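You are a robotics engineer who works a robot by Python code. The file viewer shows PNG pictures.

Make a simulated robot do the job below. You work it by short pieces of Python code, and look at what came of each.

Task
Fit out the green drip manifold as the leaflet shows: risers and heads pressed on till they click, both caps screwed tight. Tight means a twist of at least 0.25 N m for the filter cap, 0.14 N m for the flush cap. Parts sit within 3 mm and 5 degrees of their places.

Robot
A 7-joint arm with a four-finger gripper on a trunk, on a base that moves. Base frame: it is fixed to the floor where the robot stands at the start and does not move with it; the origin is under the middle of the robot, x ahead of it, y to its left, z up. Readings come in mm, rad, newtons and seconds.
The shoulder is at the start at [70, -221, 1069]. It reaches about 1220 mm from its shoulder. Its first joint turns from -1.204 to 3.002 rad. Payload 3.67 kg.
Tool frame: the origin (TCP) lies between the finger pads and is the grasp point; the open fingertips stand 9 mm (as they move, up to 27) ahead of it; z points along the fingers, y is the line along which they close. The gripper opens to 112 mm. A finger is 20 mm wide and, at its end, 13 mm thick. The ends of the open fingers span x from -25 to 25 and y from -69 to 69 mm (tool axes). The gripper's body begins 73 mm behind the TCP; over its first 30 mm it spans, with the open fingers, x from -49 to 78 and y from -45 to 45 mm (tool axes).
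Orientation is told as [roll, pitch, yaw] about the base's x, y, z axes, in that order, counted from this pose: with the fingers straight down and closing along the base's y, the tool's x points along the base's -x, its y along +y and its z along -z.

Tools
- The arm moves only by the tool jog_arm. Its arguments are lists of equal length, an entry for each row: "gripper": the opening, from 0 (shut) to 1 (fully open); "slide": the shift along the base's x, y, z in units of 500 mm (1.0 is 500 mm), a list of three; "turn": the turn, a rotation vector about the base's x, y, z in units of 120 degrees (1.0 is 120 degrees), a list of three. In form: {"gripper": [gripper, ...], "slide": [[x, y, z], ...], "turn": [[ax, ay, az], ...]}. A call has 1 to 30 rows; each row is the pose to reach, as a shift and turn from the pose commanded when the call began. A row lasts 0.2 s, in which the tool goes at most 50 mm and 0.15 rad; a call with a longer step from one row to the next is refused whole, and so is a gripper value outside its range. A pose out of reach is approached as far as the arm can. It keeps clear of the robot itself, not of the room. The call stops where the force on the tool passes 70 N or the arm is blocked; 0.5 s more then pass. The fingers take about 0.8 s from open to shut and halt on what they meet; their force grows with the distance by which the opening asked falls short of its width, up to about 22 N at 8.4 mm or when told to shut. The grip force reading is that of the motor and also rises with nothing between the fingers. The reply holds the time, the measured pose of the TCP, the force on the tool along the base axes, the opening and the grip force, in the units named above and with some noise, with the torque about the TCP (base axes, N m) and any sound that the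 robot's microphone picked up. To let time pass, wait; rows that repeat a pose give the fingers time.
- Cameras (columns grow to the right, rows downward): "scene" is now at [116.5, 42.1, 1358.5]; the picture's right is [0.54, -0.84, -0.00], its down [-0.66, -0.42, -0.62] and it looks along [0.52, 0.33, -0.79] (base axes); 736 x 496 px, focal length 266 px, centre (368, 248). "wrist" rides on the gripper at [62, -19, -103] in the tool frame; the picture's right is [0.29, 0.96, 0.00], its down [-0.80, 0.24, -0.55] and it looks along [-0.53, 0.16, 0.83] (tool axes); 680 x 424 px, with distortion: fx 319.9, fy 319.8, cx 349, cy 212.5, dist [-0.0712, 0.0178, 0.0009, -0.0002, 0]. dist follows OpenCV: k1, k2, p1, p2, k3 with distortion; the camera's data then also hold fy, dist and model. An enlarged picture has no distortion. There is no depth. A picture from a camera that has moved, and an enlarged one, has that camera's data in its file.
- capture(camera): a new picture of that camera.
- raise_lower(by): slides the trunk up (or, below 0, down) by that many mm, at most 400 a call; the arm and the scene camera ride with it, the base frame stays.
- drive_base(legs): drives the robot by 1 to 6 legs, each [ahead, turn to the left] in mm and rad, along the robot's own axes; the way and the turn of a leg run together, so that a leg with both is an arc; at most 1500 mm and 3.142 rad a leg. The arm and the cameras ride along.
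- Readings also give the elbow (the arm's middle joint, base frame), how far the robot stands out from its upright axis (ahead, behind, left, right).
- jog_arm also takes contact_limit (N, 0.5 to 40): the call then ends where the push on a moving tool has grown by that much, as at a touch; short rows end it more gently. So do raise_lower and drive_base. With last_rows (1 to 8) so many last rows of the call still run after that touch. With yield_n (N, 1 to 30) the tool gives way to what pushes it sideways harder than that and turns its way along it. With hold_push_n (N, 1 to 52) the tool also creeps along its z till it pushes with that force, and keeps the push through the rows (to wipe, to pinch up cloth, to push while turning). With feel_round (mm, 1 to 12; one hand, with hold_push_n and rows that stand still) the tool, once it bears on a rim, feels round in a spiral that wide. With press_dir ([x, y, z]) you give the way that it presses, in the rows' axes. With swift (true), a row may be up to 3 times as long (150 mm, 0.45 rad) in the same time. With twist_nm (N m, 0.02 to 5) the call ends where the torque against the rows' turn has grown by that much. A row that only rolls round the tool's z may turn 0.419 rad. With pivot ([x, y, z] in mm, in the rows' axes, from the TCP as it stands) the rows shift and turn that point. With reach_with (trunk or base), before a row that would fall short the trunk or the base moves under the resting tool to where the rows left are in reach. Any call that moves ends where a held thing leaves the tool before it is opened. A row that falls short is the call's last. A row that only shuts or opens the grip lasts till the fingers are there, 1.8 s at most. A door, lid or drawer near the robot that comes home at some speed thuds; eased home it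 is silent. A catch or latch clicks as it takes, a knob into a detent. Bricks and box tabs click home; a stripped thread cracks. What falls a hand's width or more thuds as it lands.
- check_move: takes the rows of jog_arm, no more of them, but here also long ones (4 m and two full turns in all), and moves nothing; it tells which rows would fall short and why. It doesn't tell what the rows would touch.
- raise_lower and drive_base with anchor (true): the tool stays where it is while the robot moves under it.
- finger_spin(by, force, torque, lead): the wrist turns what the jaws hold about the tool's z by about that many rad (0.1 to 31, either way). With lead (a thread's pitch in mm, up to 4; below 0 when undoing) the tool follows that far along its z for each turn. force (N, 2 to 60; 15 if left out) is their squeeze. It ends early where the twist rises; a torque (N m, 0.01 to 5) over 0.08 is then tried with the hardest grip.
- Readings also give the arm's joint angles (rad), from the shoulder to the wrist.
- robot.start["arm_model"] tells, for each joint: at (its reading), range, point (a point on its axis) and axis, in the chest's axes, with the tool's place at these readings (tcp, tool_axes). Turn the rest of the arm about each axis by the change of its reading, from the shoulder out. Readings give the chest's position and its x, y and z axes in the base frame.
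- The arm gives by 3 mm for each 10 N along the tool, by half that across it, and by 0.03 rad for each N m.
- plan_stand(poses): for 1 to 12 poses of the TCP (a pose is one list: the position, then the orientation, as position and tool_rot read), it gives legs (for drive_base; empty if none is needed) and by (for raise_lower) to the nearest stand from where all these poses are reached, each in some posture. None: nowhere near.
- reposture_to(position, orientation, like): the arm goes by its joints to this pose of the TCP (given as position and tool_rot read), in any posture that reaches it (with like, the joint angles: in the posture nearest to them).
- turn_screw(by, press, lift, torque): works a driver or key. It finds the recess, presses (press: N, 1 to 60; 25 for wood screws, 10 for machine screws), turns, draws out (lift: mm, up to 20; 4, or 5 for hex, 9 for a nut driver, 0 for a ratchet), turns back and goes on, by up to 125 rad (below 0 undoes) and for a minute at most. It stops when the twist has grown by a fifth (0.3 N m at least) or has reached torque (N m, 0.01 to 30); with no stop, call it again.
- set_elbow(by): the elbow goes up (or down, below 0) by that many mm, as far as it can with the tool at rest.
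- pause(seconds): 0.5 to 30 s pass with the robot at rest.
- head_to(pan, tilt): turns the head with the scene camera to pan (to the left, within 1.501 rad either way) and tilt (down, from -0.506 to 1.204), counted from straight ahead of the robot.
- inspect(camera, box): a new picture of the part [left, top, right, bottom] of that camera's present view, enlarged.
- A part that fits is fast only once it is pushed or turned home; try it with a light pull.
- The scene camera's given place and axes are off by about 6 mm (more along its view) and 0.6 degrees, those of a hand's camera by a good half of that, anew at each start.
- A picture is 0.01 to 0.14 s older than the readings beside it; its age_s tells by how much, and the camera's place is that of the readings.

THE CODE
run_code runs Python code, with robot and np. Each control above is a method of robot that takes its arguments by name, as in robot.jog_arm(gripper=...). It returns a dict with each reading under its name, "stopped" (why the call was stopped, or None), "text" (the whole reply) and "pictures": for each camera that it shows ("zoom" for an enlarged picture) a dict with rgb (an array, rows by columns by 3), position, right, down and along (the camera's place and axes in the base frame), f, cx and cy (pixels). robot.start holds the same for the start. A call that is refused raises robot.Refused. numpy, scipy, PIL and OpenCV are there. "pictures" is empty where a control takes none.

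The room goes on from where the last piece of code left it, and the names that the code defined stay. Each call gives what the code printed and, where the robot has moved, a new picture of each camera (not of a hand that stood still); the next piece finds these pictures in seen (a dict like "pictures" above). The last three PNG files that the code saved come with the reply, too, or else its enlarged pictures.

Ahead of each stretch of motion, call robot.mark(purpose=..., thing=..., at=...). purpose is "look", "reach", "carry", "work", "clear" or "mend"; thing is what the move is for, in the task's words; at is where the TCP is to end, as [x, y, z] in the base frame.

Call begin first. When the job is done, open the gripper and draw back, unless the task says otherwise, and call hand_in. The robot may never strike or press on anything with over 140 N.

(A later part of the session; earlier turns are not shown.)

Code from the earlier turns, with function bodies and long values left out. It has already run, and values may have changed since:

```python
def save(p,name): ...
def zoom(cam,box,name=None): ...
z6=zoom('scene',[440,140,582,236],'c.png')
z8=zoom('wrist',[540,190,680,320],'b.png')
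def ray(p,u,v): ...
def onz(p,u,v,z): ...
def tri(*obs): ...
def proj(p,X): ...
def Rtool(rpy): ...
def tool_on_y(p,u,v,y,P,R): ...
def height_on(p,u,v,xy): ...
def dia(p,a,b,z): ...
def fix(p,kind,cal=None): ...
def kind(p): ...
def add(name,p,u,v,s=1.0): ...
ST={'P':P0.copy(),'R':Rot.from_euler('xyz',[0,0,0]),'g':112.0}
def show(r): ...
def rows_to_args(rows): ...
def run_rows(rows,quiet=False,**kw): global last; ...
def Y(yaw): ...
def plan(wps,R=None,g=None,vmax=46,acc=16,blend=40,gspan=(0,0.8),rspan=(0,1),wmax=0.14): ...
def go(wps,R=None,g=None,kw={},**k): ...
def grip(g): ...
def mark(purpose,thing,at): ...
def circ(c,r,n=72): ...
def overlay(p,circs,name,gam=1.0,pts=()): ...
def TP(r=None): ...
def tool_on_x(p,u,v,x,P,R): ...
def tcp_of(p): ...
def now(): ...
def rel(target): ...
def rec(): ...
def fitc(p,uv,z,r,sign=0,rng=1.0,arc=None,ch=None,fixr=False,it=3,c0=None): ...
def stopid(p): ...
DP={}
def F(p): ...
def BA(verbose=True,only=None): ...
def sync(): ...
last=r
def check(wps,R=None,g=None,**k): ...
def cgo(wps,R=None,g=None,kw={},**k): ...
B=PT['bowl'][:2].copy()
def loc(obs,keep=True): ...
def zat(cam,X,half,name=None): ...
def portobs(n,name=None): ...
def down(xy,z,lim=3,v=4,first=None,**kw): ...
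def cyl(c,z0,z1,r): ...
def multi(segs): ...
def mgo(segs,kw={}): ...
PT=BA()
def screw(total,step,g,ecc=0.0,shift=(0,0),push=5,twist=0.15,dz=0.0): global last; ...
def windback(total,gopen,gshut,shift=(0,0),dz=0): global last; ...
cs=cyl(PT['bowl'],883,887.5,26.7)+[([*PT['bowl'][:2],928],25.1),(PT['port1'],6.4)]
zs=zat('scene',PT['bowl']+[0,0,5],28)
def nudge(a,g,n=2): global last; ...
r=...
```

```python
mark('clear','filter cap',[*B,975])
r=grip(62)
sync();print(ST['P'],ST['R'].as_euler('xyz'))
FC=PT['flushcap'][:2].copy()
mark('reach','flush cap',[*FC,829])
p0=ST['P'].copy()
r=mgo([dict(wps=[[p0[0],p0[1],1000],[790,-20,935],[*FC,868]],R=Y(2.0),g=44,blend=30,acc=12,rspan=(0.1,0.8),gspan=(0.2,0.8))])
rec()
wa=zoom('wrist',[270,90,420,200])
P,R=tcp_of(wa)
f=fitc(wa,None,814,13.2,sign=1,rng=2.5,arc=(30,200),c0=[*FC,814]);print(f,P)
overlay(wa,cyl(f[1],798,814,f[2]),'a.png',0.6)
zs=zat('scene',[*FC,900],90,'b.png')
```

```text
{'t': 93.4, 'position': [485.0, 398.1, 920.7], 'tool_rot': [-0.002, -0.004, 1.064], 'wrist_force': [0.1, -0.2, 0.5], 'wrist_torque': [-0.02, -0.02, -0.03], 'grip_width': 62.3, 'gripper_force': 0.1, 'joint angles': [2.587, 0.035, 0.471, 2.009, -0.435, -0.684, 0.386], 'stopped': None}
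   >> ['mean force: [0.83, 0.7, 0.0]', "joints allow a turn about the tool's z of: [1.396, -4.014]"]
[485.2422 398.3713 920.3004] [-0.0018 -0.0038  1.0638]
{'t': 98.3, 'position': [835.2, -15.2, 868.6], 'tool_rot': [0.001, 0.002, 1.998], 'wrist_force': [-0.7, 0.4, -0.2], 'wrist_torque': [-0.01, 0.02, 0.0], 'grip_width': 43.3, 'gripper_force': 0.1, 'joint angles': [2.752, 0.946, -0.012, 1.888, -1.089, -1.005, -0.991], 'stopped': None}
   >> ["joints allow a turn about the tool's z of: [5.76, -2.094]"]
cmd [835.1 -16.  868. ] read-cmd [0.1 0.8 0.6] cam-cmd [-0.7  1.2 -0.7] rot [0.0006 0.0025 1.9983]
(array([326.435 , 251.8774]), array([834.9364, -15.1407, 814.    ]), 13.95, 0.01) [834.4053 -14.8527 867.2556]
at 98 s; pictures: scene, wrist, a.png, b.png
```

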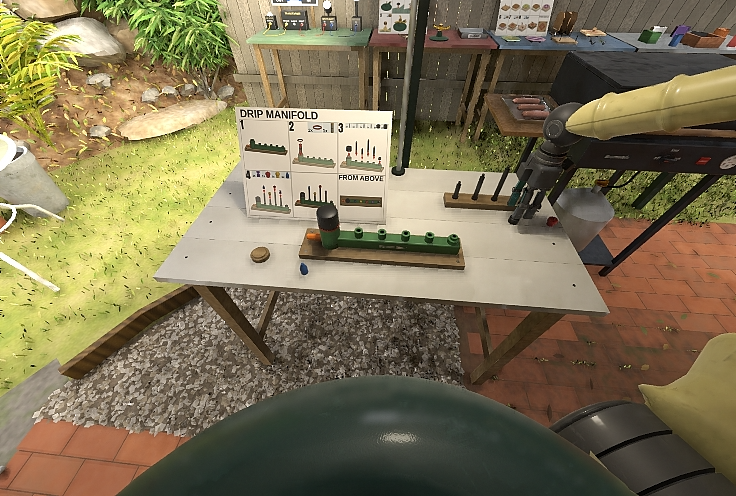

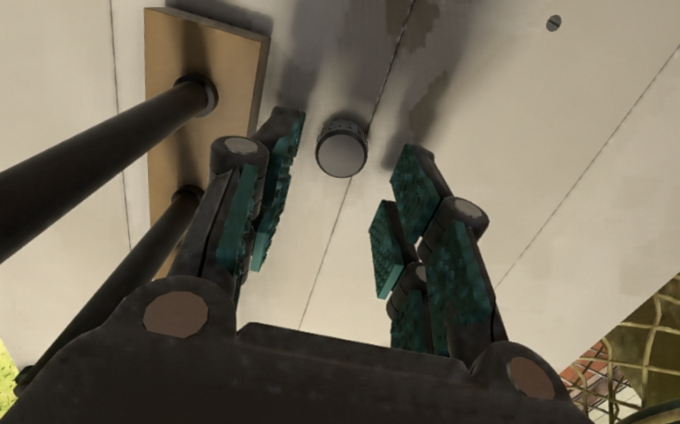

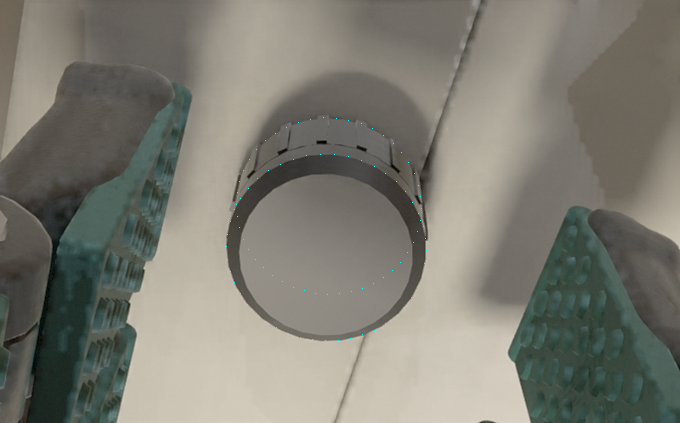

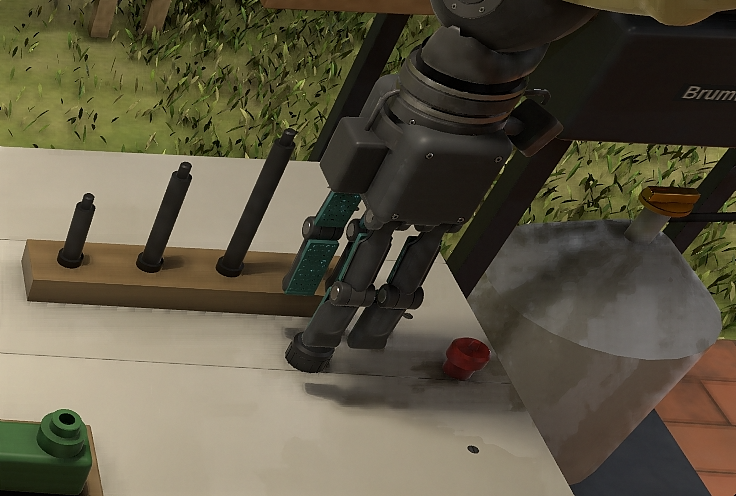

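```python
w7a=zoom('wrist',[110,0,310,135],'b.png');w7b=zoom('wrist',[490,0,620,80],'c.png');w7c=wa
d=f[1][:2]-P[:2]
tg=[*(ST['P'][:2]+d),829.5]
r=cgo([tg],g=40,vmax=12,acc=5)
r=grip(16);rec()
wa=zoom('wrist',[260,110,420,230])
P,R=tcp_of(wa)
f=fitc(wa,None,814,13.95,sign=1,rng=2,arc=(60,170),c0=[P[0],P[1],814]);print(f,P,R.T@(f[1]-P))
overlay(wa,cyl(f[1],798,814,f[2]),'a.png',0.6)
```

```text
{'t': 99.8, 'position': [835.2, -16.0, 829.4], 'tool_rot': [0.001, 0.002, 1.998], 'wrist_force': [0.0, 1.0, 0.4], 'wrist_torque': [-0.02, -0.02, -0.02], 'grip_width': 40.2, 'gripper_force': 0.1, 'joint angles': [2.684, 0.958, -0.007, 1.887, -1.124, -0.948, -0.974], 'stopped': None}
   >> ["joints allow a turn about the tool's z of: [5.76, -2.094]"]
{'t': 100.6, 'position': [834.5, -16.2, 832.2], 'tool_rot': [0.001, 0.002, 1.998], 'wrist_force': [-0.4, 0.1, -0.7], 'wrist_torque': [0.01, -0.02, -0.02], 'grip_width': 26.3, 'gripper_force': 19.3, 'joint angles': [2.686, 0.956, -0.009, 1.888, -1.124, -0.948, -0.974], 'stopped': None}
   >> ['mean force: [0.04, -0.1, -0.13]', "joints allow a turn about the tool's z of: [5.76, -2.094]"]
cmd [835.6 -16.3 829.5] read-cmd [-1.1  0.1  2.7] cam-cmd [-2.1 -0.5  0.2] rot [0.0025 0.0013 1.9982]
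(array([338.9646, 290.2079]), array([833.1492, -16.1954, 814.    ]), 13.98, 0.04) [833.4835 -16.8165 829.6655] [-0.7247  0.0077 15.6646]
at 101 s; pictures: scene, wrist, b.png, c.png, a.png
```

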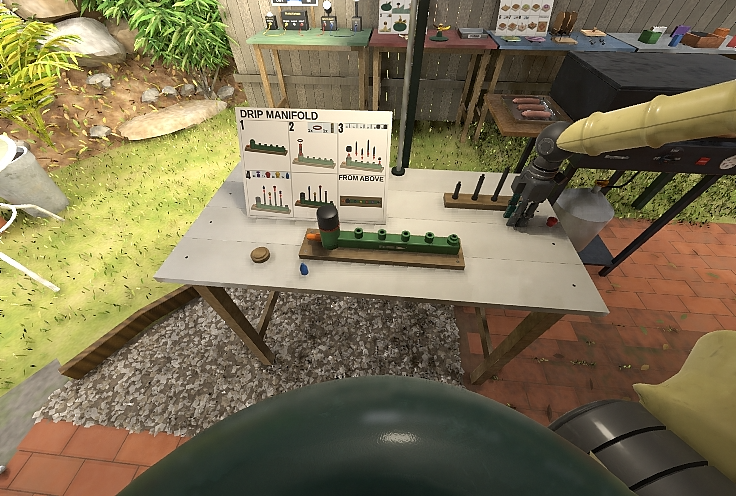

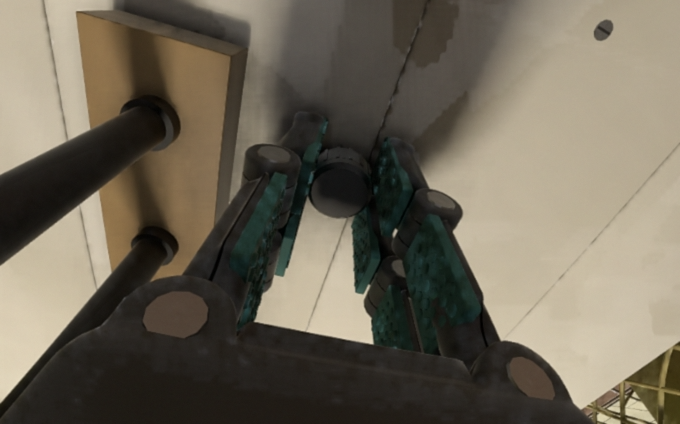

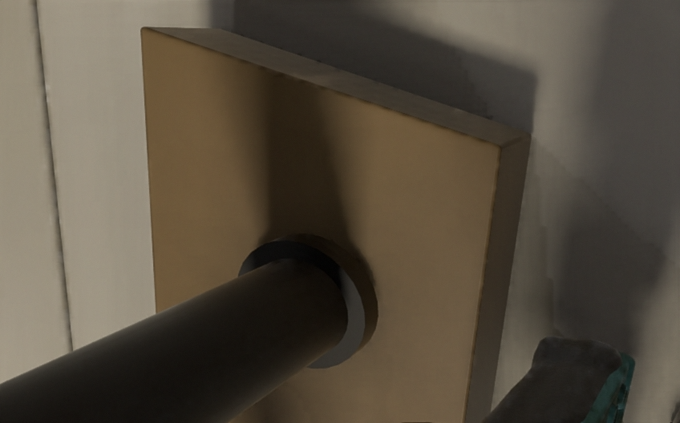

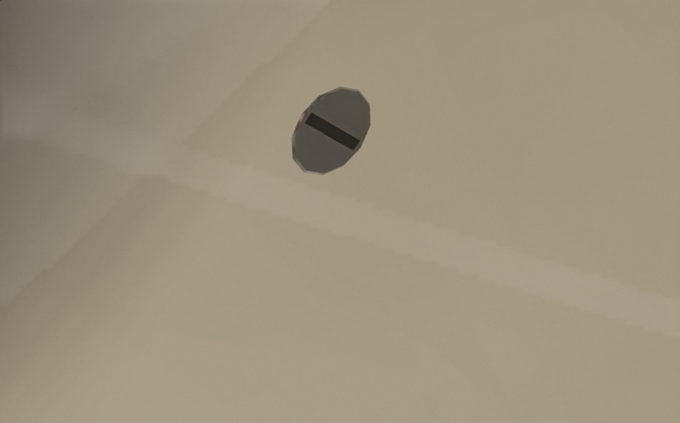

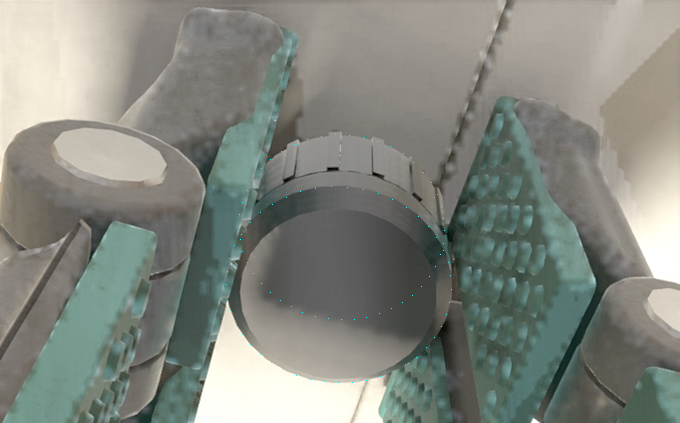

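```python
add('screw2',w7b,331,131,1.5);add('rackc1',w7a,501,147,1.5);add('flushcap',w7c,326,254.5,2)
FN=PT['flushneck'][:2].copy()
mark('carry','flush cap',[*FN,900])
r=mgo([dict(wps=[[tg[0]-3,tg[1]-1,865],[760,-10,925],[*FN,940]],R=Y(4.0),blend=25,acc=10,vmax=30,rspan=(0.2,1)),dict(wps=[[*FN,910]],vmax=10,acc=4)])
rec()
wa=zoom('wrist',[260,90,420,230],'a.png')
zs=zat('scene',PT['flushneck'],35,'b.png')
```

```text
{'t': 106.4, 'position': [616.3, 112.7, 908.5], 'tool_rot': [-0.001, 0.003, -2.283], 'wrist_force': [0.7, -0.4, -0.5], 'wrist_torque': [0.0, -0.02, 0.05], 'grip_width': 26.3, 'gripper_force': 19.1, 'joint angles': [2.676, 0.939, 0.393, 2.283, -1.22, -1.103, -2.391], 'stopped': None}
   >> ["joints allow a turn about the tool's z of: [6.283, -0.698]"]
cmd [615.7 112.4 910. ] read-cmd [ 0.6  0.3 -1.5] cam-cmd [-0.1 -0.6 -0. ] rot [ 0.0019  0.004  -2.2841]
at 106 s; pictures: scene, wrist, a.png, b.png
```

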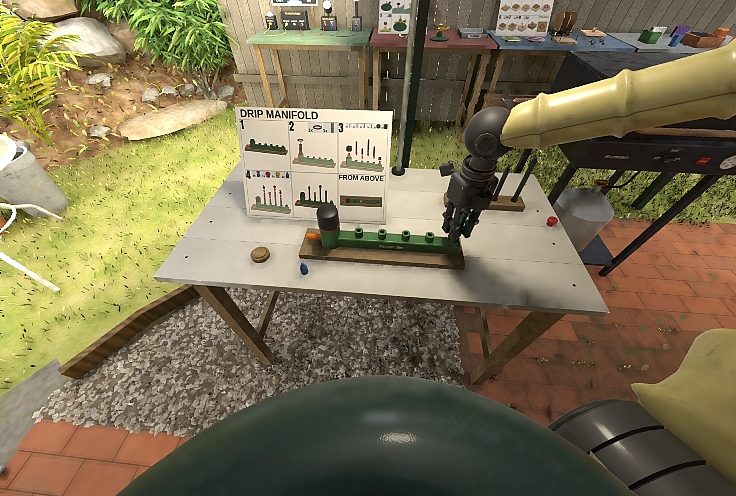

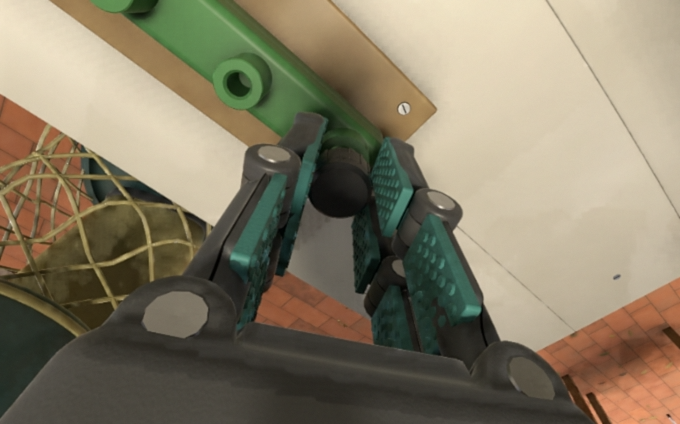

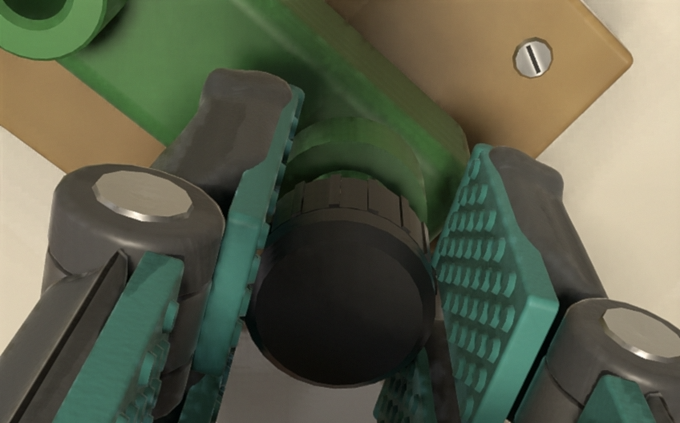

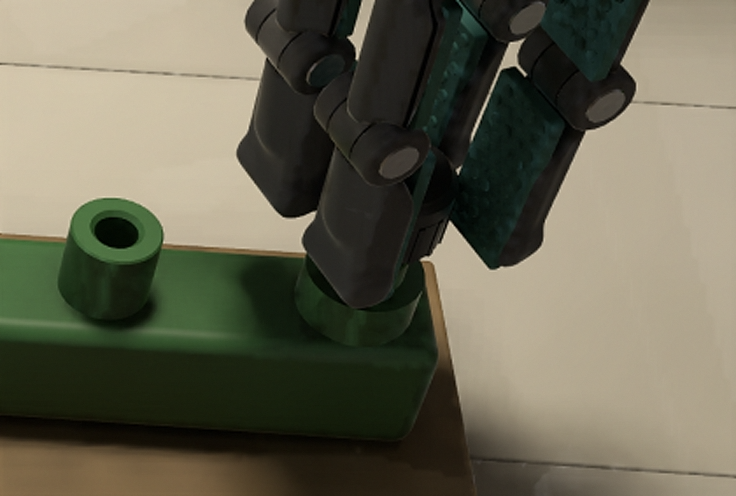

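```python
P=loc([portobs('port4','c.png'),('boardscrew2',wa,533.5,59)])
PT=BA(only=('port','flush','bowl'))
P,R=tcp_of(fix(wa,None,DP[stopid(wa)]));print('tcp',P,ST['P'])
f=fitc(wa,None,P[2]-15.6,13.97,sign=1,rng=1.5,arc=(150,300),c0=P-[0,0,15.6]);print(f,R.T@(f[1]-P))
cs=cyl(f[1],P[2]-31.5,P[2]-15.6,14)+cyl(PT['flushneck'],851,861,14)
overlay(wa,cs,'a.png',0.6);overlay(zs,cs+[(PT['port4'],6.4)],'b.png',0.6)
```

```text
port4 (array([590.7787, 165.8653, 870.4635]), 6.47, 0.02)
loc [615.62 112.67 909.44] cmd [615.71 112.38 910.  ] res [ 0.1 -0.1 -0.2 -0. ]
scene [ 0.3405  4.0003  7.3595 -0.0056 -0.0076 -0.0067] [1.2654 1.385  1.0586 0.0019 0.0016 0.0009]
wrist [ 4.3536 -1.7269 -4.0333  0.0036 -0.0001 -0.0054] [0.2351 0.4089 0.7644 0.0015 0.0012 0.001 ]
rms 0.47237594224154905
bowl [485.1 398.9 896.6] [0.5 0.4 1. ] [0.1, 0.1]
flushcap [835.1 -15.8 815.4] [0.5 0.5 1.1] [3.1, 1.7, 0.7, 0.7, 1.8, 0.0]
flushneck [615.6 112.3 870.3] [0.4 0.5 0.9] [1.3, 0.2, 0.9]
port1 [516.1 330.5 870.7] [0.4 0.3 0.8] [0.1, 0.4, 0.3, 0.2, 0.3]
port2 [541.  275.9 870.7] [0.4 0.4 0.8] [0.1, 0.4, 0.2, 0.1]
port3 [566.  221.1 870.7] [0.5 0.4 0.8] [0.1, 0.4]
port4 [590.8 166.6 870.8] [0.4 0.4 0.8] [0.6, 0.3, 0.6, 0.2]
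tcp [615.4747 112.3409 909.7233] [615.7122 112.3769 910.    ]
(array([339.9557, 308.4519]), array([615.2377, 112.0098, 894.1233]), 14.14, 0.04) [-0.4701  0.0119 15.5982]
at 106 s; pictures: c.png, a.png, b.png
```

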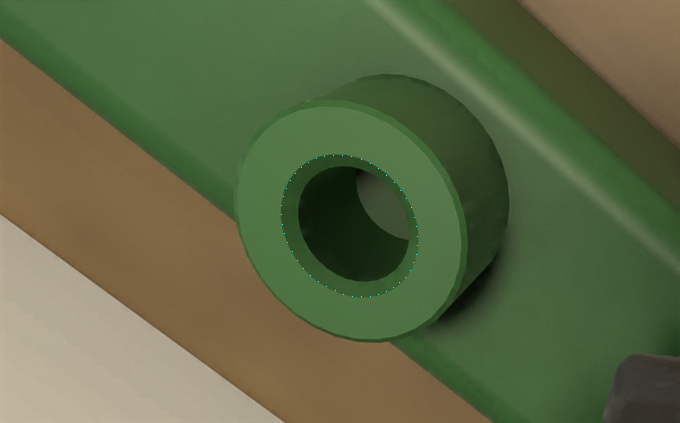

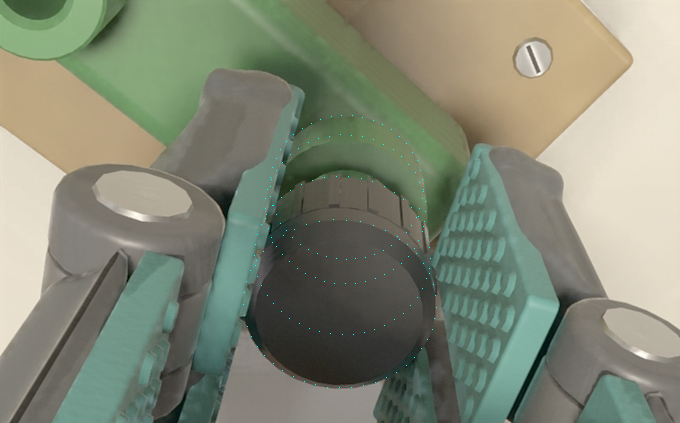

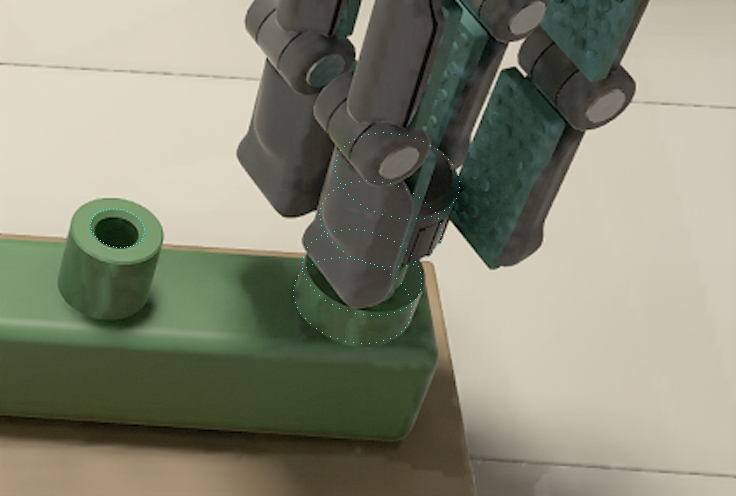

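```python
c=ST['P'][:2]+[0.3,0.0]
r=down(c,890,4,2.5);rec()
assert r['stopped'] and ST['P'][2]<902.5
mark('work','flush cap',[*FN,893])
r=screw(5.2,0.28,16,ecc=0.0,push=4,twist=0.12)
rec()
zs=zat('scene',PT['flushneck'],35);overlay(zs,cyl(PT['flushneck'],851,861,14),'b.png',0.6)
```

```text
{'t': 108.3, 'position': [616.9, 113.8, 901.2], 'tool_rot': [-0.001, 0.001, -2.283], 'wrist_force': [-1.0, -2.2, 1.9], 'wrist_torque': [-0.03, 0.01, 0.01], 'grip_width': 26.3, 'gripper_force': 19.3, 'joint angles': [2.662, 0.934, 0.386, 2.285, -1.236, -1.086, -2.384], 'stopped': "stopped in row 7: the force on the tool changed by as much as was asked; the commanded pose now lies on the row's line, as far along as the tool got"}
   >> ["joints allow a turn about the tool's z of: [6.283, -0.698]", "stopped in row 7: the force on the tool changed by as much as was asked; the commanded pose now lies on the row's line, as far along as the tool got"]
cmd [616.  112.4 900.3] read-cmd [0.9 1.4 0.9] cam-cmd [ 0.6 -0.4 -0.9] rot [ 0.0003  0.0016 -2.2857]
{'t': 112.9, 'position': [615.6, 114.3, 898.4], 'tool_rot': [0.003, 0.007, -1.204], 'wrist_force': [0.6, -1.8, 3.4], 'wrist_torque': [-0.05, 0.04, 0.06], 'grip_width': 26.3, 'gripper_force': 18.8, 'joint angles': [2.723, -0.073, -0.269, 2.288, 0.389, -0.492, 1.347], 'stopped': None}
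   >> ["joints allow a turn about the tool's z of: [0.873, -5.76]"]
cmd [616.  112.4 898.3] read-cmd [-0.4  1.9  0.1] cam-cmd [ 0.7 -1.5 -0.1] rot [ 0.0029  0.0056 -1.2028]
at 113 s; pictures: scene, wrist, b.png
```

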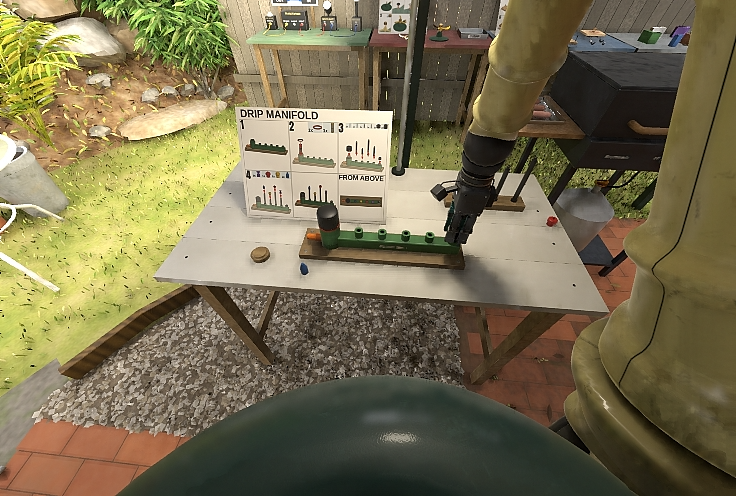

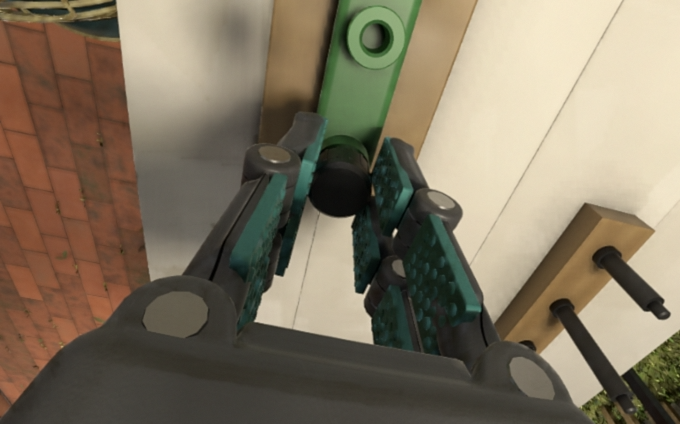

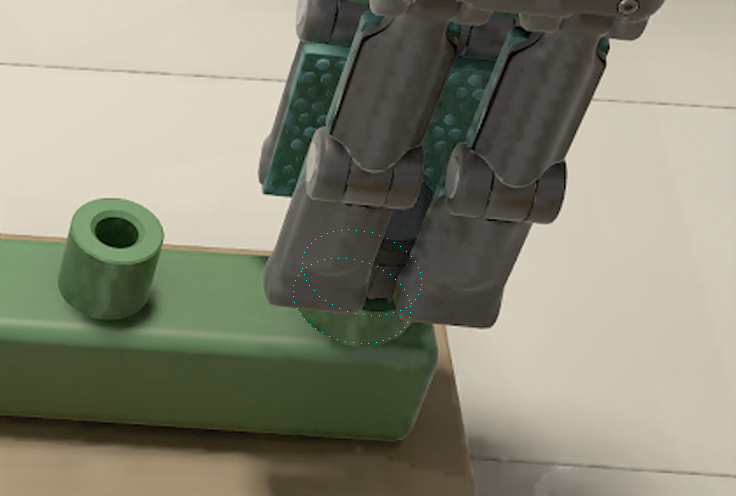

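```python
o4=portobs('port4')
w8a=zoom('wrist',[540,190,680,330],'a.png');w8b=zoom('wrist',[530,290,680,424],'c.png')
r=windback(5.3,37,19,shift=(0.1,-0.2),dz=1.5)
r=screw(5.3,0.26,19,push=3,twist=0.1)
rec()
zs=zat('scene',PT['flushneck'],35);overlay(zs,cyl(PT['flushneck'],851,861,14),'b.png',0.6)
```

```text
port4 (array([591.903 , 165.4756, 870.7853]), 6.46, 0.0)
{'t': 117.2, 'position': [615.8, 114.5, 898.0], 'tool_rot': [0.0, 0.006, -2.183], 'wrist_force': [0.3, -0.6, 0.0], 'wrist_torque': [0.01, 0.02, 0.02], 'grip_width': 37.2, 'gripper_force': 0.1, 'joint angles': [2.679, 0.906, 0.351, 2.288, -1.223, -1.047, -2.496], 'stopped': None}
   >> ["joints allow a turn about the tool's z of: [6.283, -0.524]"]
{'t': 118.3, 'position': [617.1, 113.6, 898.8], 'tool_rot': [0.002, 0.004, -2.183], 'wrist_force': [-0.3, -2.4, 0.2], 'wrist_torque': [0.0, 0.0, 0.0], 'grip_width': 25.6, 'gripper_force': 13.2, 'joint angles': [2.677, 0.904, 0.351, 2.286, -1.222, -1.047, -2.498], 'stopped': None}
   >> ['mean force: [0.73, -1.59, 0.03]', "joints allow a turn about the tool's z of: [6.283, -0.524]"]
{'t': 123.1, 'position': [616.3, 112.9, 895.3], 'tool_rot': [0.003, 0.002, -1.2], 'wrist_force': [2.6, -6.9, 1.3], 'wrist_torque': [-0.08, -0.03, 0.01], 'grip_width': 25.4, 'gripper_force': 12.0, 'joint angles': [2.7, -0.131, -0.3, 2.286, 0.506, -0.513, 1.237], 'stopped': None}
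   >> ["joints allow a turn about the tool's z of: [0.524, -5.76]"]
cmd [616.1 112.2 895.2] read-cmd [0.2 0.7 0.1] cam-cmd [ 0.9 -0.2 -0.1] rot [ 0.0005  0.0007 -1.2003]
at 123 s; pictures: scene, wrist, a.png, c.png, b.png
```

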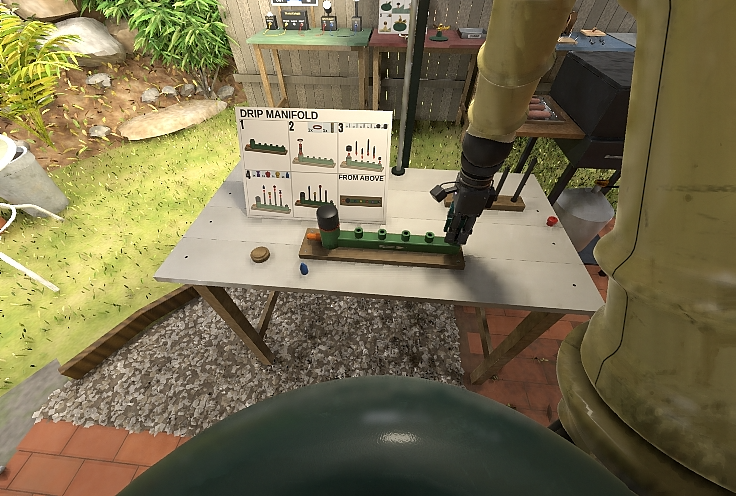

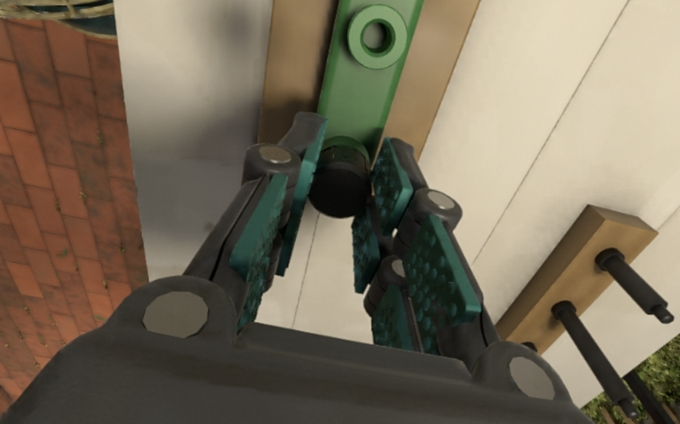

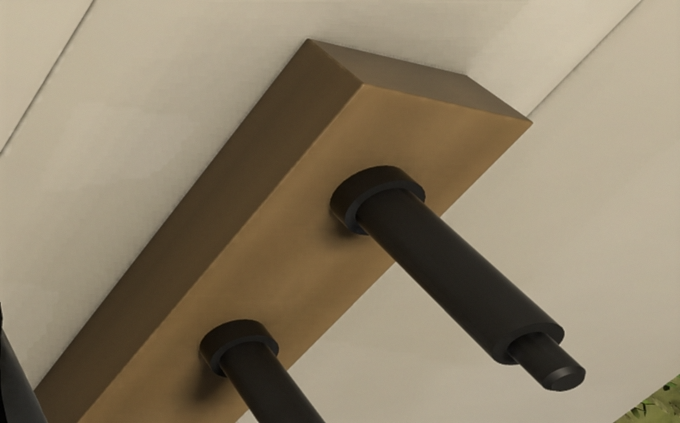

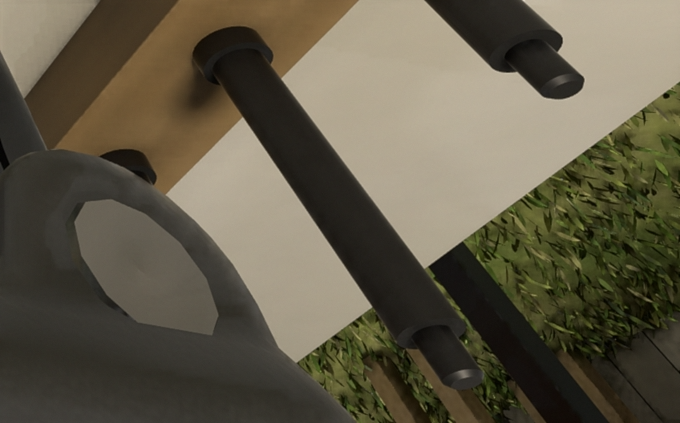

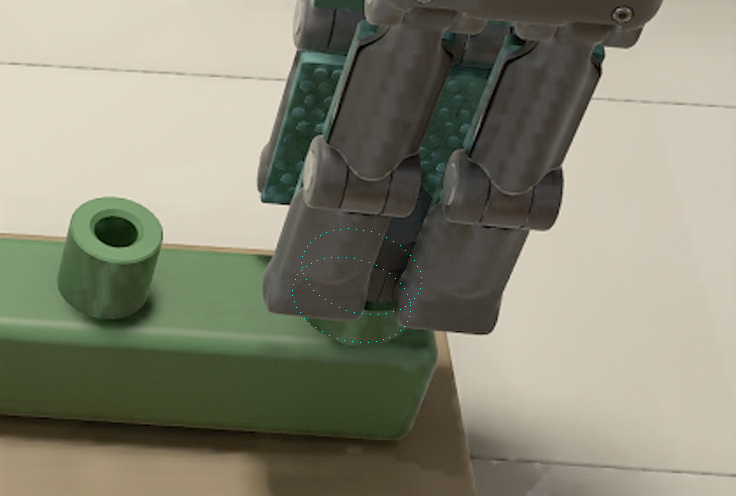

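```python
r=windback(5.3,37,19,shift=(0.2,-0.7),dz=1.0)
r=screw(5.3,0.2,19,push=3,twist=0.1)
rec()
zs=zat('scene',PT['flushneck'],35);overlay(zs,cyl(PT['flushneck'],851,861,14),'b.png',0.6)
```

```text
{'t': 127.4, 'position': [617.9, 112.7, 896.9], 'tool_rot': [0.001, 0.004, -2.177], 'wrist_force': [0.4, -0.4, -0.1], 'wrist_torque': [-0.03, -0.02, -0.02], 'grip_width': 36.9, 'gripper_force': 0.1, 'joint angles': [2.695, 0.866, 0.312, 2.286, -1.201, -1.005, -2.517], 'stopped': None}
   >> ["joints allow a turn about the tool's z of: [5.934, -0.524]"]
{'t': 128.4, 'position': [617.5, 112.8, 896.5], 'tool_rot': [0.001, 0.003, -2.187], 'wrist_force': [-1.4, 2.0, 0.6], 'wrist_torque': [-0.02, 0.01, -0.02], 'grip_width': 25.9, 'gripper_force': 13.4, 'joint angles': [2.695, 0.866, 0.311, 2.286, -1.199, -1.004, -2.51], 'stopped': None}
   >> ['mean force: [-1.6, 1.04, 0.4]', "joints allow a turn about the tool's z of: [5.934, -0.524]"]
{'t': 134.4, 'position': [616.2, 113.2, 893.8], 'tool_rot': [-0.001, 0.005, -1.204], 'wrist_force': [-5.4, 1.0, 2.1], 'wrist_torque': [-0.04, 0.03, 0.01], 'grip_width': 25.8, 'gripper_force': 12.5, 'joint angles': [2.681, -0.169, -0.328, 2.285, 0.602, -0.541, 1.15], 'stopped': None}
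   >> ["joints allow a turn about the tool's z of: [0.349, -5.76]"]
cmd [616.3 111.5 893.6] read-cmd [-0.1  1.7  0.2] cam-cmd [-0.1  1.4 -0.2] rot [-0.0032  0.0064 -1.2062]
at 134 s; pictures: scene, wrist, b.png
```

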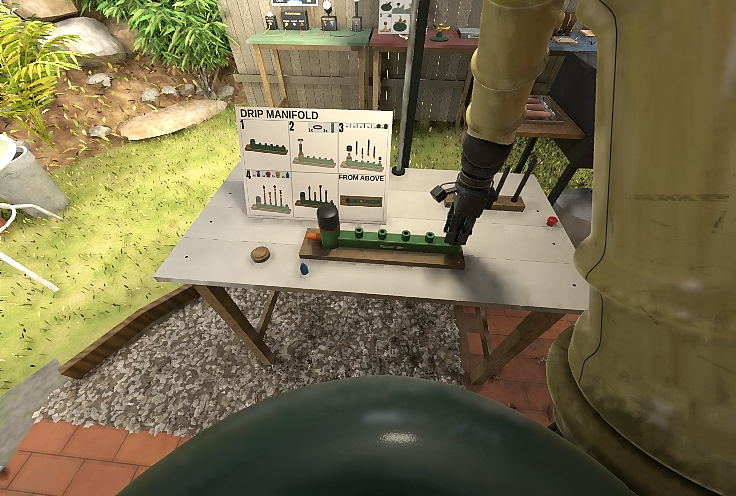

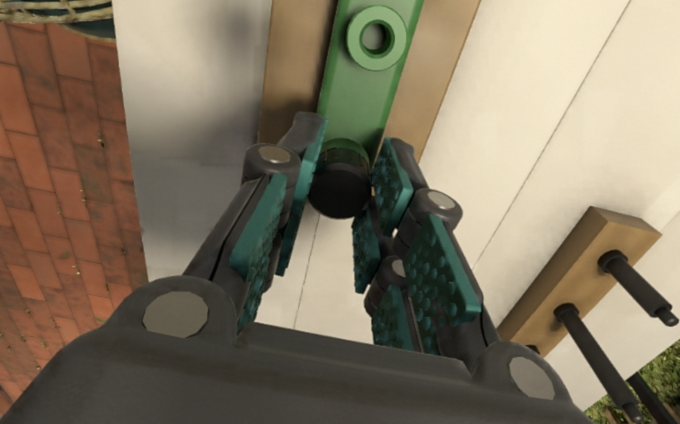

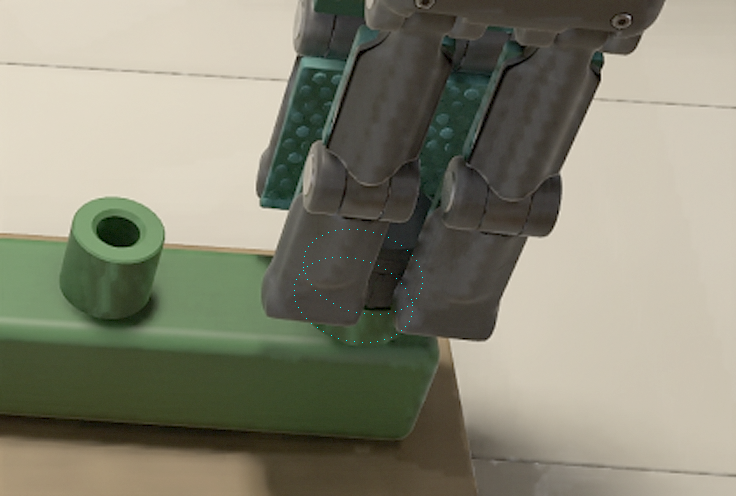

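```python
r=windback(3.8,37,16,shift=(-0.5,0.2),dz=1.0)
r=screw(2.9,0.1,16,push=3,twist=0.11)
rec()
zs=zat('scene',PT['flushneck'],35);overlay(zs,cyl(PT['flushneck'],851,861,14),'b.png',0.6)
```

```text
{'t': 138.7, 'position': [616.5, 113.2, 893.8], 'tool_rot': [-0.003, 0.004, 2.597], 'wrist_force': [-0.6, -0.3, 0.2], 'wrist_torque': [0.0, 0.03, -0.01], 'grip_width': 37.1, 'gripper_force': 0.1, 'joint angles': [2.773, 0.56, 0.084, 2.288, -0.942, -0.707, -1.215], 'stopped': None}
   >> ["joints allow a turn about the tool's z of: [4.189, -2.094]"]
{'t': 139.3, 'position': [615.9, 112.4, 895.2], 'tool_rot': [-0.004, 0.005, 2.595], 'wrist_force': [-1.6, -2.8, -0.1], 'wrist_torque': [-0.03, 0.07, -0.02], 'grip_width': 26.2, 'gripper_force': 19.6, 'joint angles': [2.773, 0.56, 0.086, 2.288, -0.939, -0.71, -1.216], 'stopped': None}
   >> ['mean force: [-0.7, -1.37, 0.54]', "joints allow a turn about the tool's z of: [4.189, -2.094]"]
{'t': 145.7, 'position': [616.8, 112.7, 894.3], 'tool_rot': [-0.004, 0.002, -0.172], 'wrist_force': [-0.7, -1.8, 1.0], 'wrist_torque': [-0.05, -0.02, -0.12], 'grip_width': 26.2, 'gripper_force': 19.2, 'joint angles': [2.731, 0.0, -0.222, 2.285, 0.194, -0.466, 0.503], 'stopped': 'stopped in row 30: the torque grew by the amount asked; the commanded pose is now the measured one'}
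   >> ["joints allow a turn about the tool's z of: [1.222, -4.712]", 'stopped in row 30: the torque grew by the amount asked; the commanded pose is now the measured one']
cmd [615.8 111.7 893.6] read-cmd [1.  1.  0.7] cam-cmd [-0.3  0.3 -0.7] rot [-0.0026  0.0023 -0.1733]
at 146 s; pictures: scene, wrist, b.png
```

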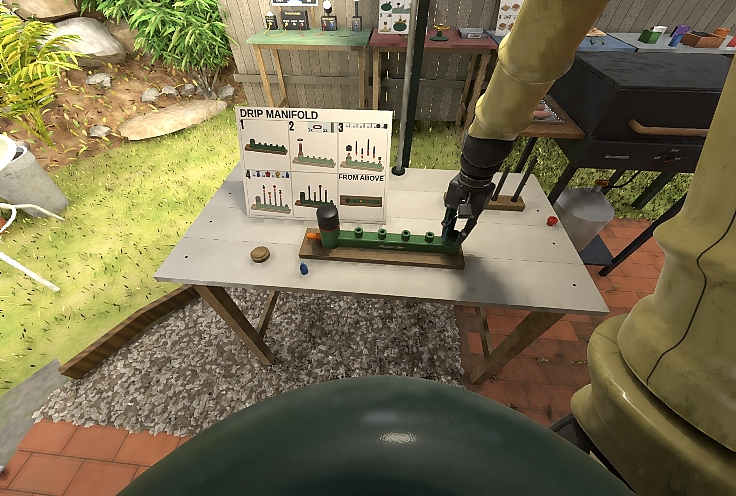

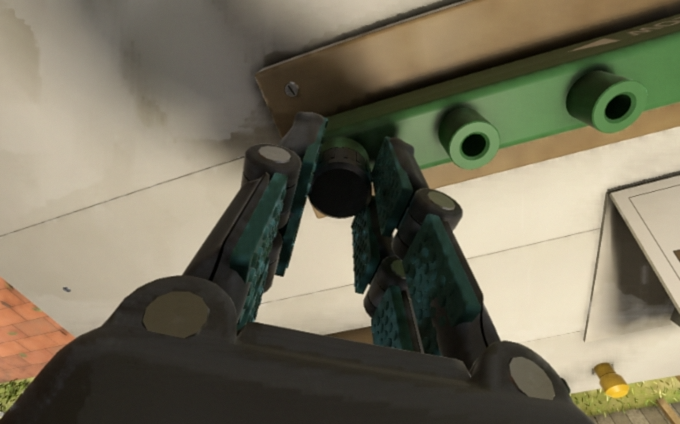

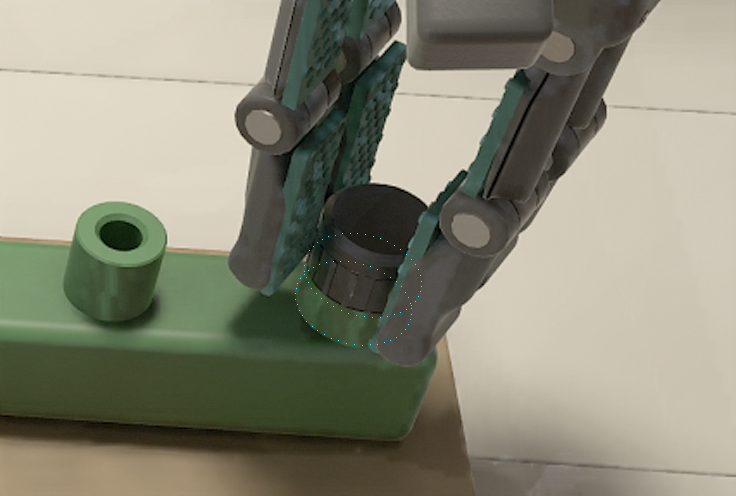

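```python
o9=[portobs('port4'),portobs('port3')]
w9a=zoom('wrist',[560,320,680,424],'a.png')
r=nudge(0.06,16)
for i in range(6):
    if r['wrist_torque'][2]>=0.24: break
    r=nudge(0.03,16)
```

```text
port4 (array([590.4168, 166.4584, 870.7853]), 6.45, 0.0)
port3 (array([565.716 , 221.3033, 870.7379]), 6.4, 0.06)
146.6 [-0.005, 0.001, -0.22] [-0.6, 0.8, 1.6] [-0.1, -0.04, 0.12] 26.2 []
147.2 [-0.007, 0.001, -0.251] [-1.2, 0.1, 1.0] [0.01, -0.03, 0.18] 26.2 []
148.6 [-0.01, 0.001, -0.279] [-2.4, 3.1, 3.5] [-0.06, 0.02, 0.15] 25.5 []
149.3 [-0.009, 0.002, -0.311] [-2.3, 3.8, 3.4] [0.0, 0.03, 0.19] 25.5 []
150.0 [-0.008, 0.001, -0.341] [-3.2, 2.4, 4.1] [-0.08, -0.05, 0.25] 25.5 []
at 150 s; pictures: scene, wrist, a.png
```

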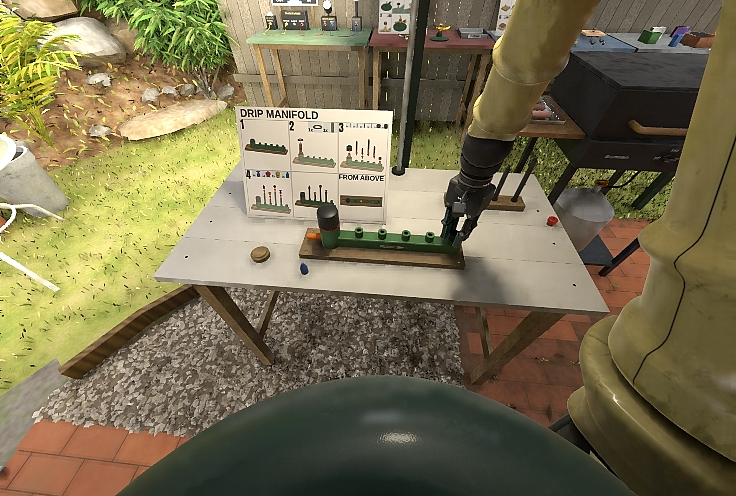

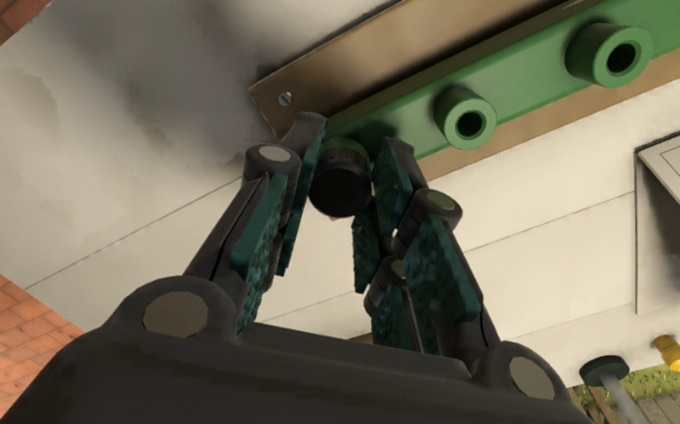

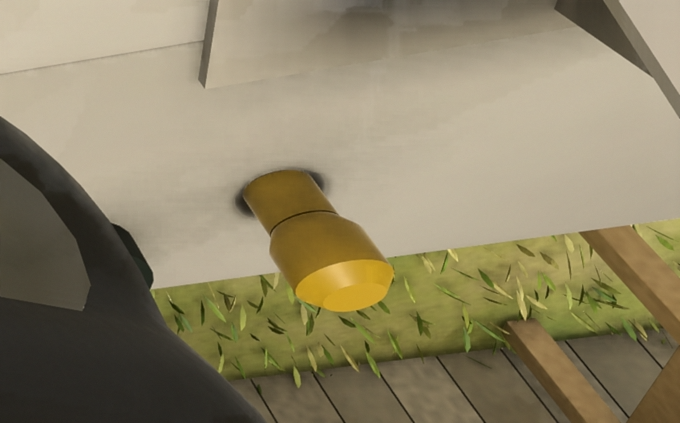

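```python
print(last['text'])
w10a=zoom('wrist',[550,310,680,424],'a.png')
for o in o9+[o4]: add(*o)
add('rackc2',w8a,363,85.5,1.5);add('rackc3',w8a,533,122,1.5);add('r1top',w8a,566,381,2);add('r2top',w8b,465.5,382.5,2);add('r2top',z6,268.5,101.5,1.5)
add('yeltop',w9a,353,297,2);add('yeltop',z8,554,287,2)
PT=BA(only=('port','r','yel'))
ax=PT['rackc1']-PT['rackc2'];ax[2]=0;ax/=np.linalg.norm(ax);print(ax)
for i,uv in enumerate([(139.5,138.5),(268.5,101.5),(407.5,61.5),(558.5,18.5)]):
    print(i+1,onz(F(z6),*uv,PT['r1top'][2]+30*i), PT['r1top']+60*i*ax)
cs=[]
for i in range(4):
    c=PT['r1top']+60*i*ax+[0,0,30*i];cs+=cyl(c,820,826,10)+[(c-[0,0,10],7.5),(c-[0,0,1],4)]
overlay(w8a,cs,'b.png',0.6);overlay(z6,cs,'c.png',0.6)
```

```text
t: 150.0
position: [616.8, 112.8, 894.3]
tool_rot: [-0.008, 0.001, -0.341]
wrist_force: [-3.2, 2.4, 4.1]
wrist_torque: [-0.08, -0.05, 0.25]
grip_width: 25.5
gripper_force: 19.4
joint angles: [2.721, -0.031, -0.241, 2.283, 0.267, -0.478, 0.6]
elbow: [378.1, 42.4, 1528.1]
joints allow a turn about the tool's z of: [1.047, -4.887]
trunk travel left (down, up): [-514.0, 326.0]
robot x, y, heading: [1.5, 2.7, 0.712]
stands out: [611.0, 280.0, 300.0, 378.0]
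chest position: [-0.4, -0.2, 1066.4]
chest axes: [[0.7592, 0.6508, 0.0], [-0.6508, 0.7592, -0.0002], [-0.0001, 0.0001, 1.0]]
head pan, tilt: [-0.202, 0.85]
scene [ 0.312   3.9713  7.1467 -0.0055 -0.0074 -0.0068] [1.131  1.3419 1.0166 0.0018 0.0015 0.0009]
wrist [ 4.3361 -1.7388 -4.1391  0.0035 -0.0001 -0.0058] [0.2183 0.4052 0.7295 0.0015 0.0011 0.0009]
rms 0.4818044049437641
port1 [516.2 330.5 870.9] [0.3 0.3 0.8] [0.1, 0.5, 0.3, 0.2, 0.3]
port2 [541.1 275.8 870.9] [0.3 0.3 0.8] [0.1, 0.4, 0.1, 0.1]
port3 [566.1 221.1 870.9] [0.3 0.3 0.8] [0.1, 0.5, 0.1]
port4 [590.8 166.4 870.9] [0.3 0.3 0.8] [0.6, 0.3, 0.3, 0.1, 0.3, 0.1]
r1top [832.3 166.2 880. ] [1.  0.5 1. ] [0.4, 0.7, 1.0]
r2top [855.7 111.7 910.7] [2.5 0.6 1.4] [0.0, 0.0]
rackc1 [896.8 -34.7 820.4] [0.6 0.5 1. ] [0.7, 1.3, 0.8, 0.3, 0.2]
rackc2 [797.6 182.9 820.4] [0.6 0.4 1. ] [0.4, 1.2, 0.3, 0.8]
rackc3 [842.6 203.5 820.2] [1.  0.5 1.1] [0.5, 0.3, 0.4]
redtip [ 875.4 -114.2  827.1] [2.2 0.9 2.1] [1.3, 1.7]
yeltop [853.3 441.4 830.9] [2.  2.6 1.7] [0.5, 1.3]
[ 0.4149 -0.9099  0.    ]
1 [832.1214 166.5387 879.9682] [832.305  166.1866 879.9682]
2 [856.9706 111.8016 909.9682] [857.2    111.595  879.9682]
3 [881.6407  57.2977 939.9682] [882.095   57.0035 879.9682]
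4 [905.9523   2.6564 969.9682] [906.99     2.4119 879.9682]
at 150 s; pictures: a.png, b.png, c.png
```

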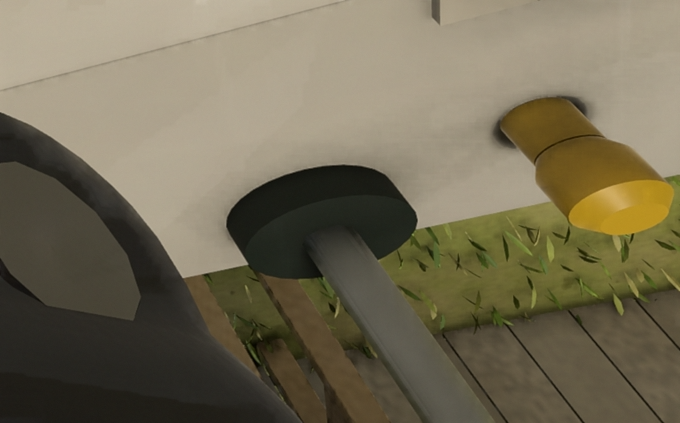

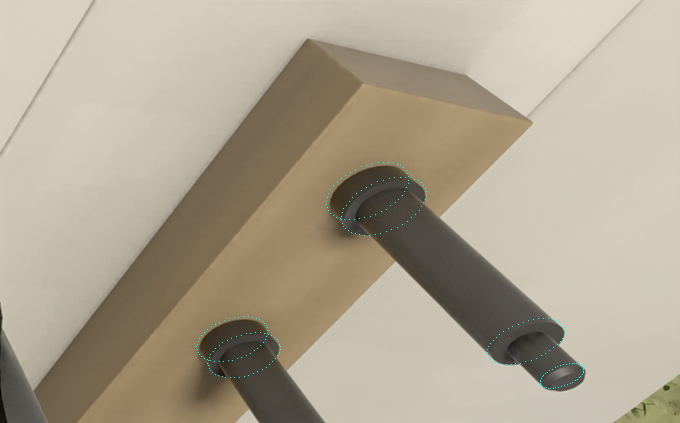

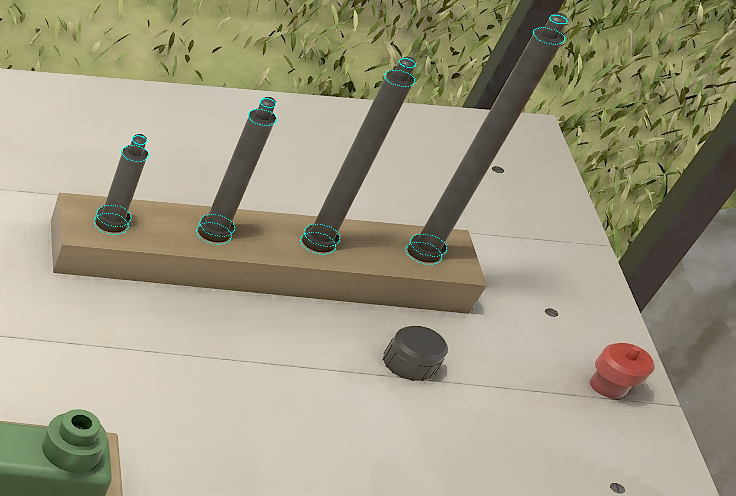

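```python
mark('clear','flush cap',[*FN,940])
r=grip(37);sync()
RS=[PT['r1top']+60*i*ax+[0,0,30*i] for i in range(4)]
p0=ST['P'].copy()
mark('reach','shortest riser',RS[0]-[0,0,20])
r=mgo([dict(wps=[[p0[0],p0[1],955],[*RS[0][:2],945]],R=Y(0.7),g=30,blend=30,acc=12,vmax=40,rspan=(0.15,0.9),gspan=(0.3,0.8))])
rec()
wa=zoom('wrist',[270,90,420,200],'a.png')
wb_=zoom('wrist',[460,200,680,424],'b.png')
```

```text
{'t': 151.0, 'position': [617.2, 112.5, 894.0], 'tool_rot': [-0.01, 0.001, -0.341], 'wrist_force': [0.3, 0.8, -0.1], 'wrist_torque': [0.01, 0.01, 0.0], 'grip_width': 36.8, 'gripper_force': 0.0, 'joint angles': [2.721, -0.033, -0.241, 2.283, 0.267, -0.48, 0.6], 'stopped': None}
   >> ['mean force: [-0.76, 0.62, 0.2]', "joints allow a turn about the tool's z of: [1.047, -4.887]"]
{'t': 154.2, 'position': [832.3, 165.5, 945.0], 'tool_rot': [0.007, 0.002, 0.692], 'wrist_force': [0.4, 0.8, -0.2], 'wrist_torque': [0.04, 0.01, -0.01], 'grip_width': 30.3, 'gripper_force': 0.0, 'joint angles': [2.574, 0.265, -0.14, 1.731, -0.19, -0.817, -0.115], 'stopped': None}
   >> ["joints allow a turn about the tool's z of: [3.316, -3.491]"]
cmd [832.3 166.2 945. ] read-cmd [-0.  -0.7  0. ] cam-cmd [-0.4 -1.1 -1.2] rot [0.0059 0.002  0.6909]
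at 154 s; pictures: scene, wrist, a.png, b.png
```

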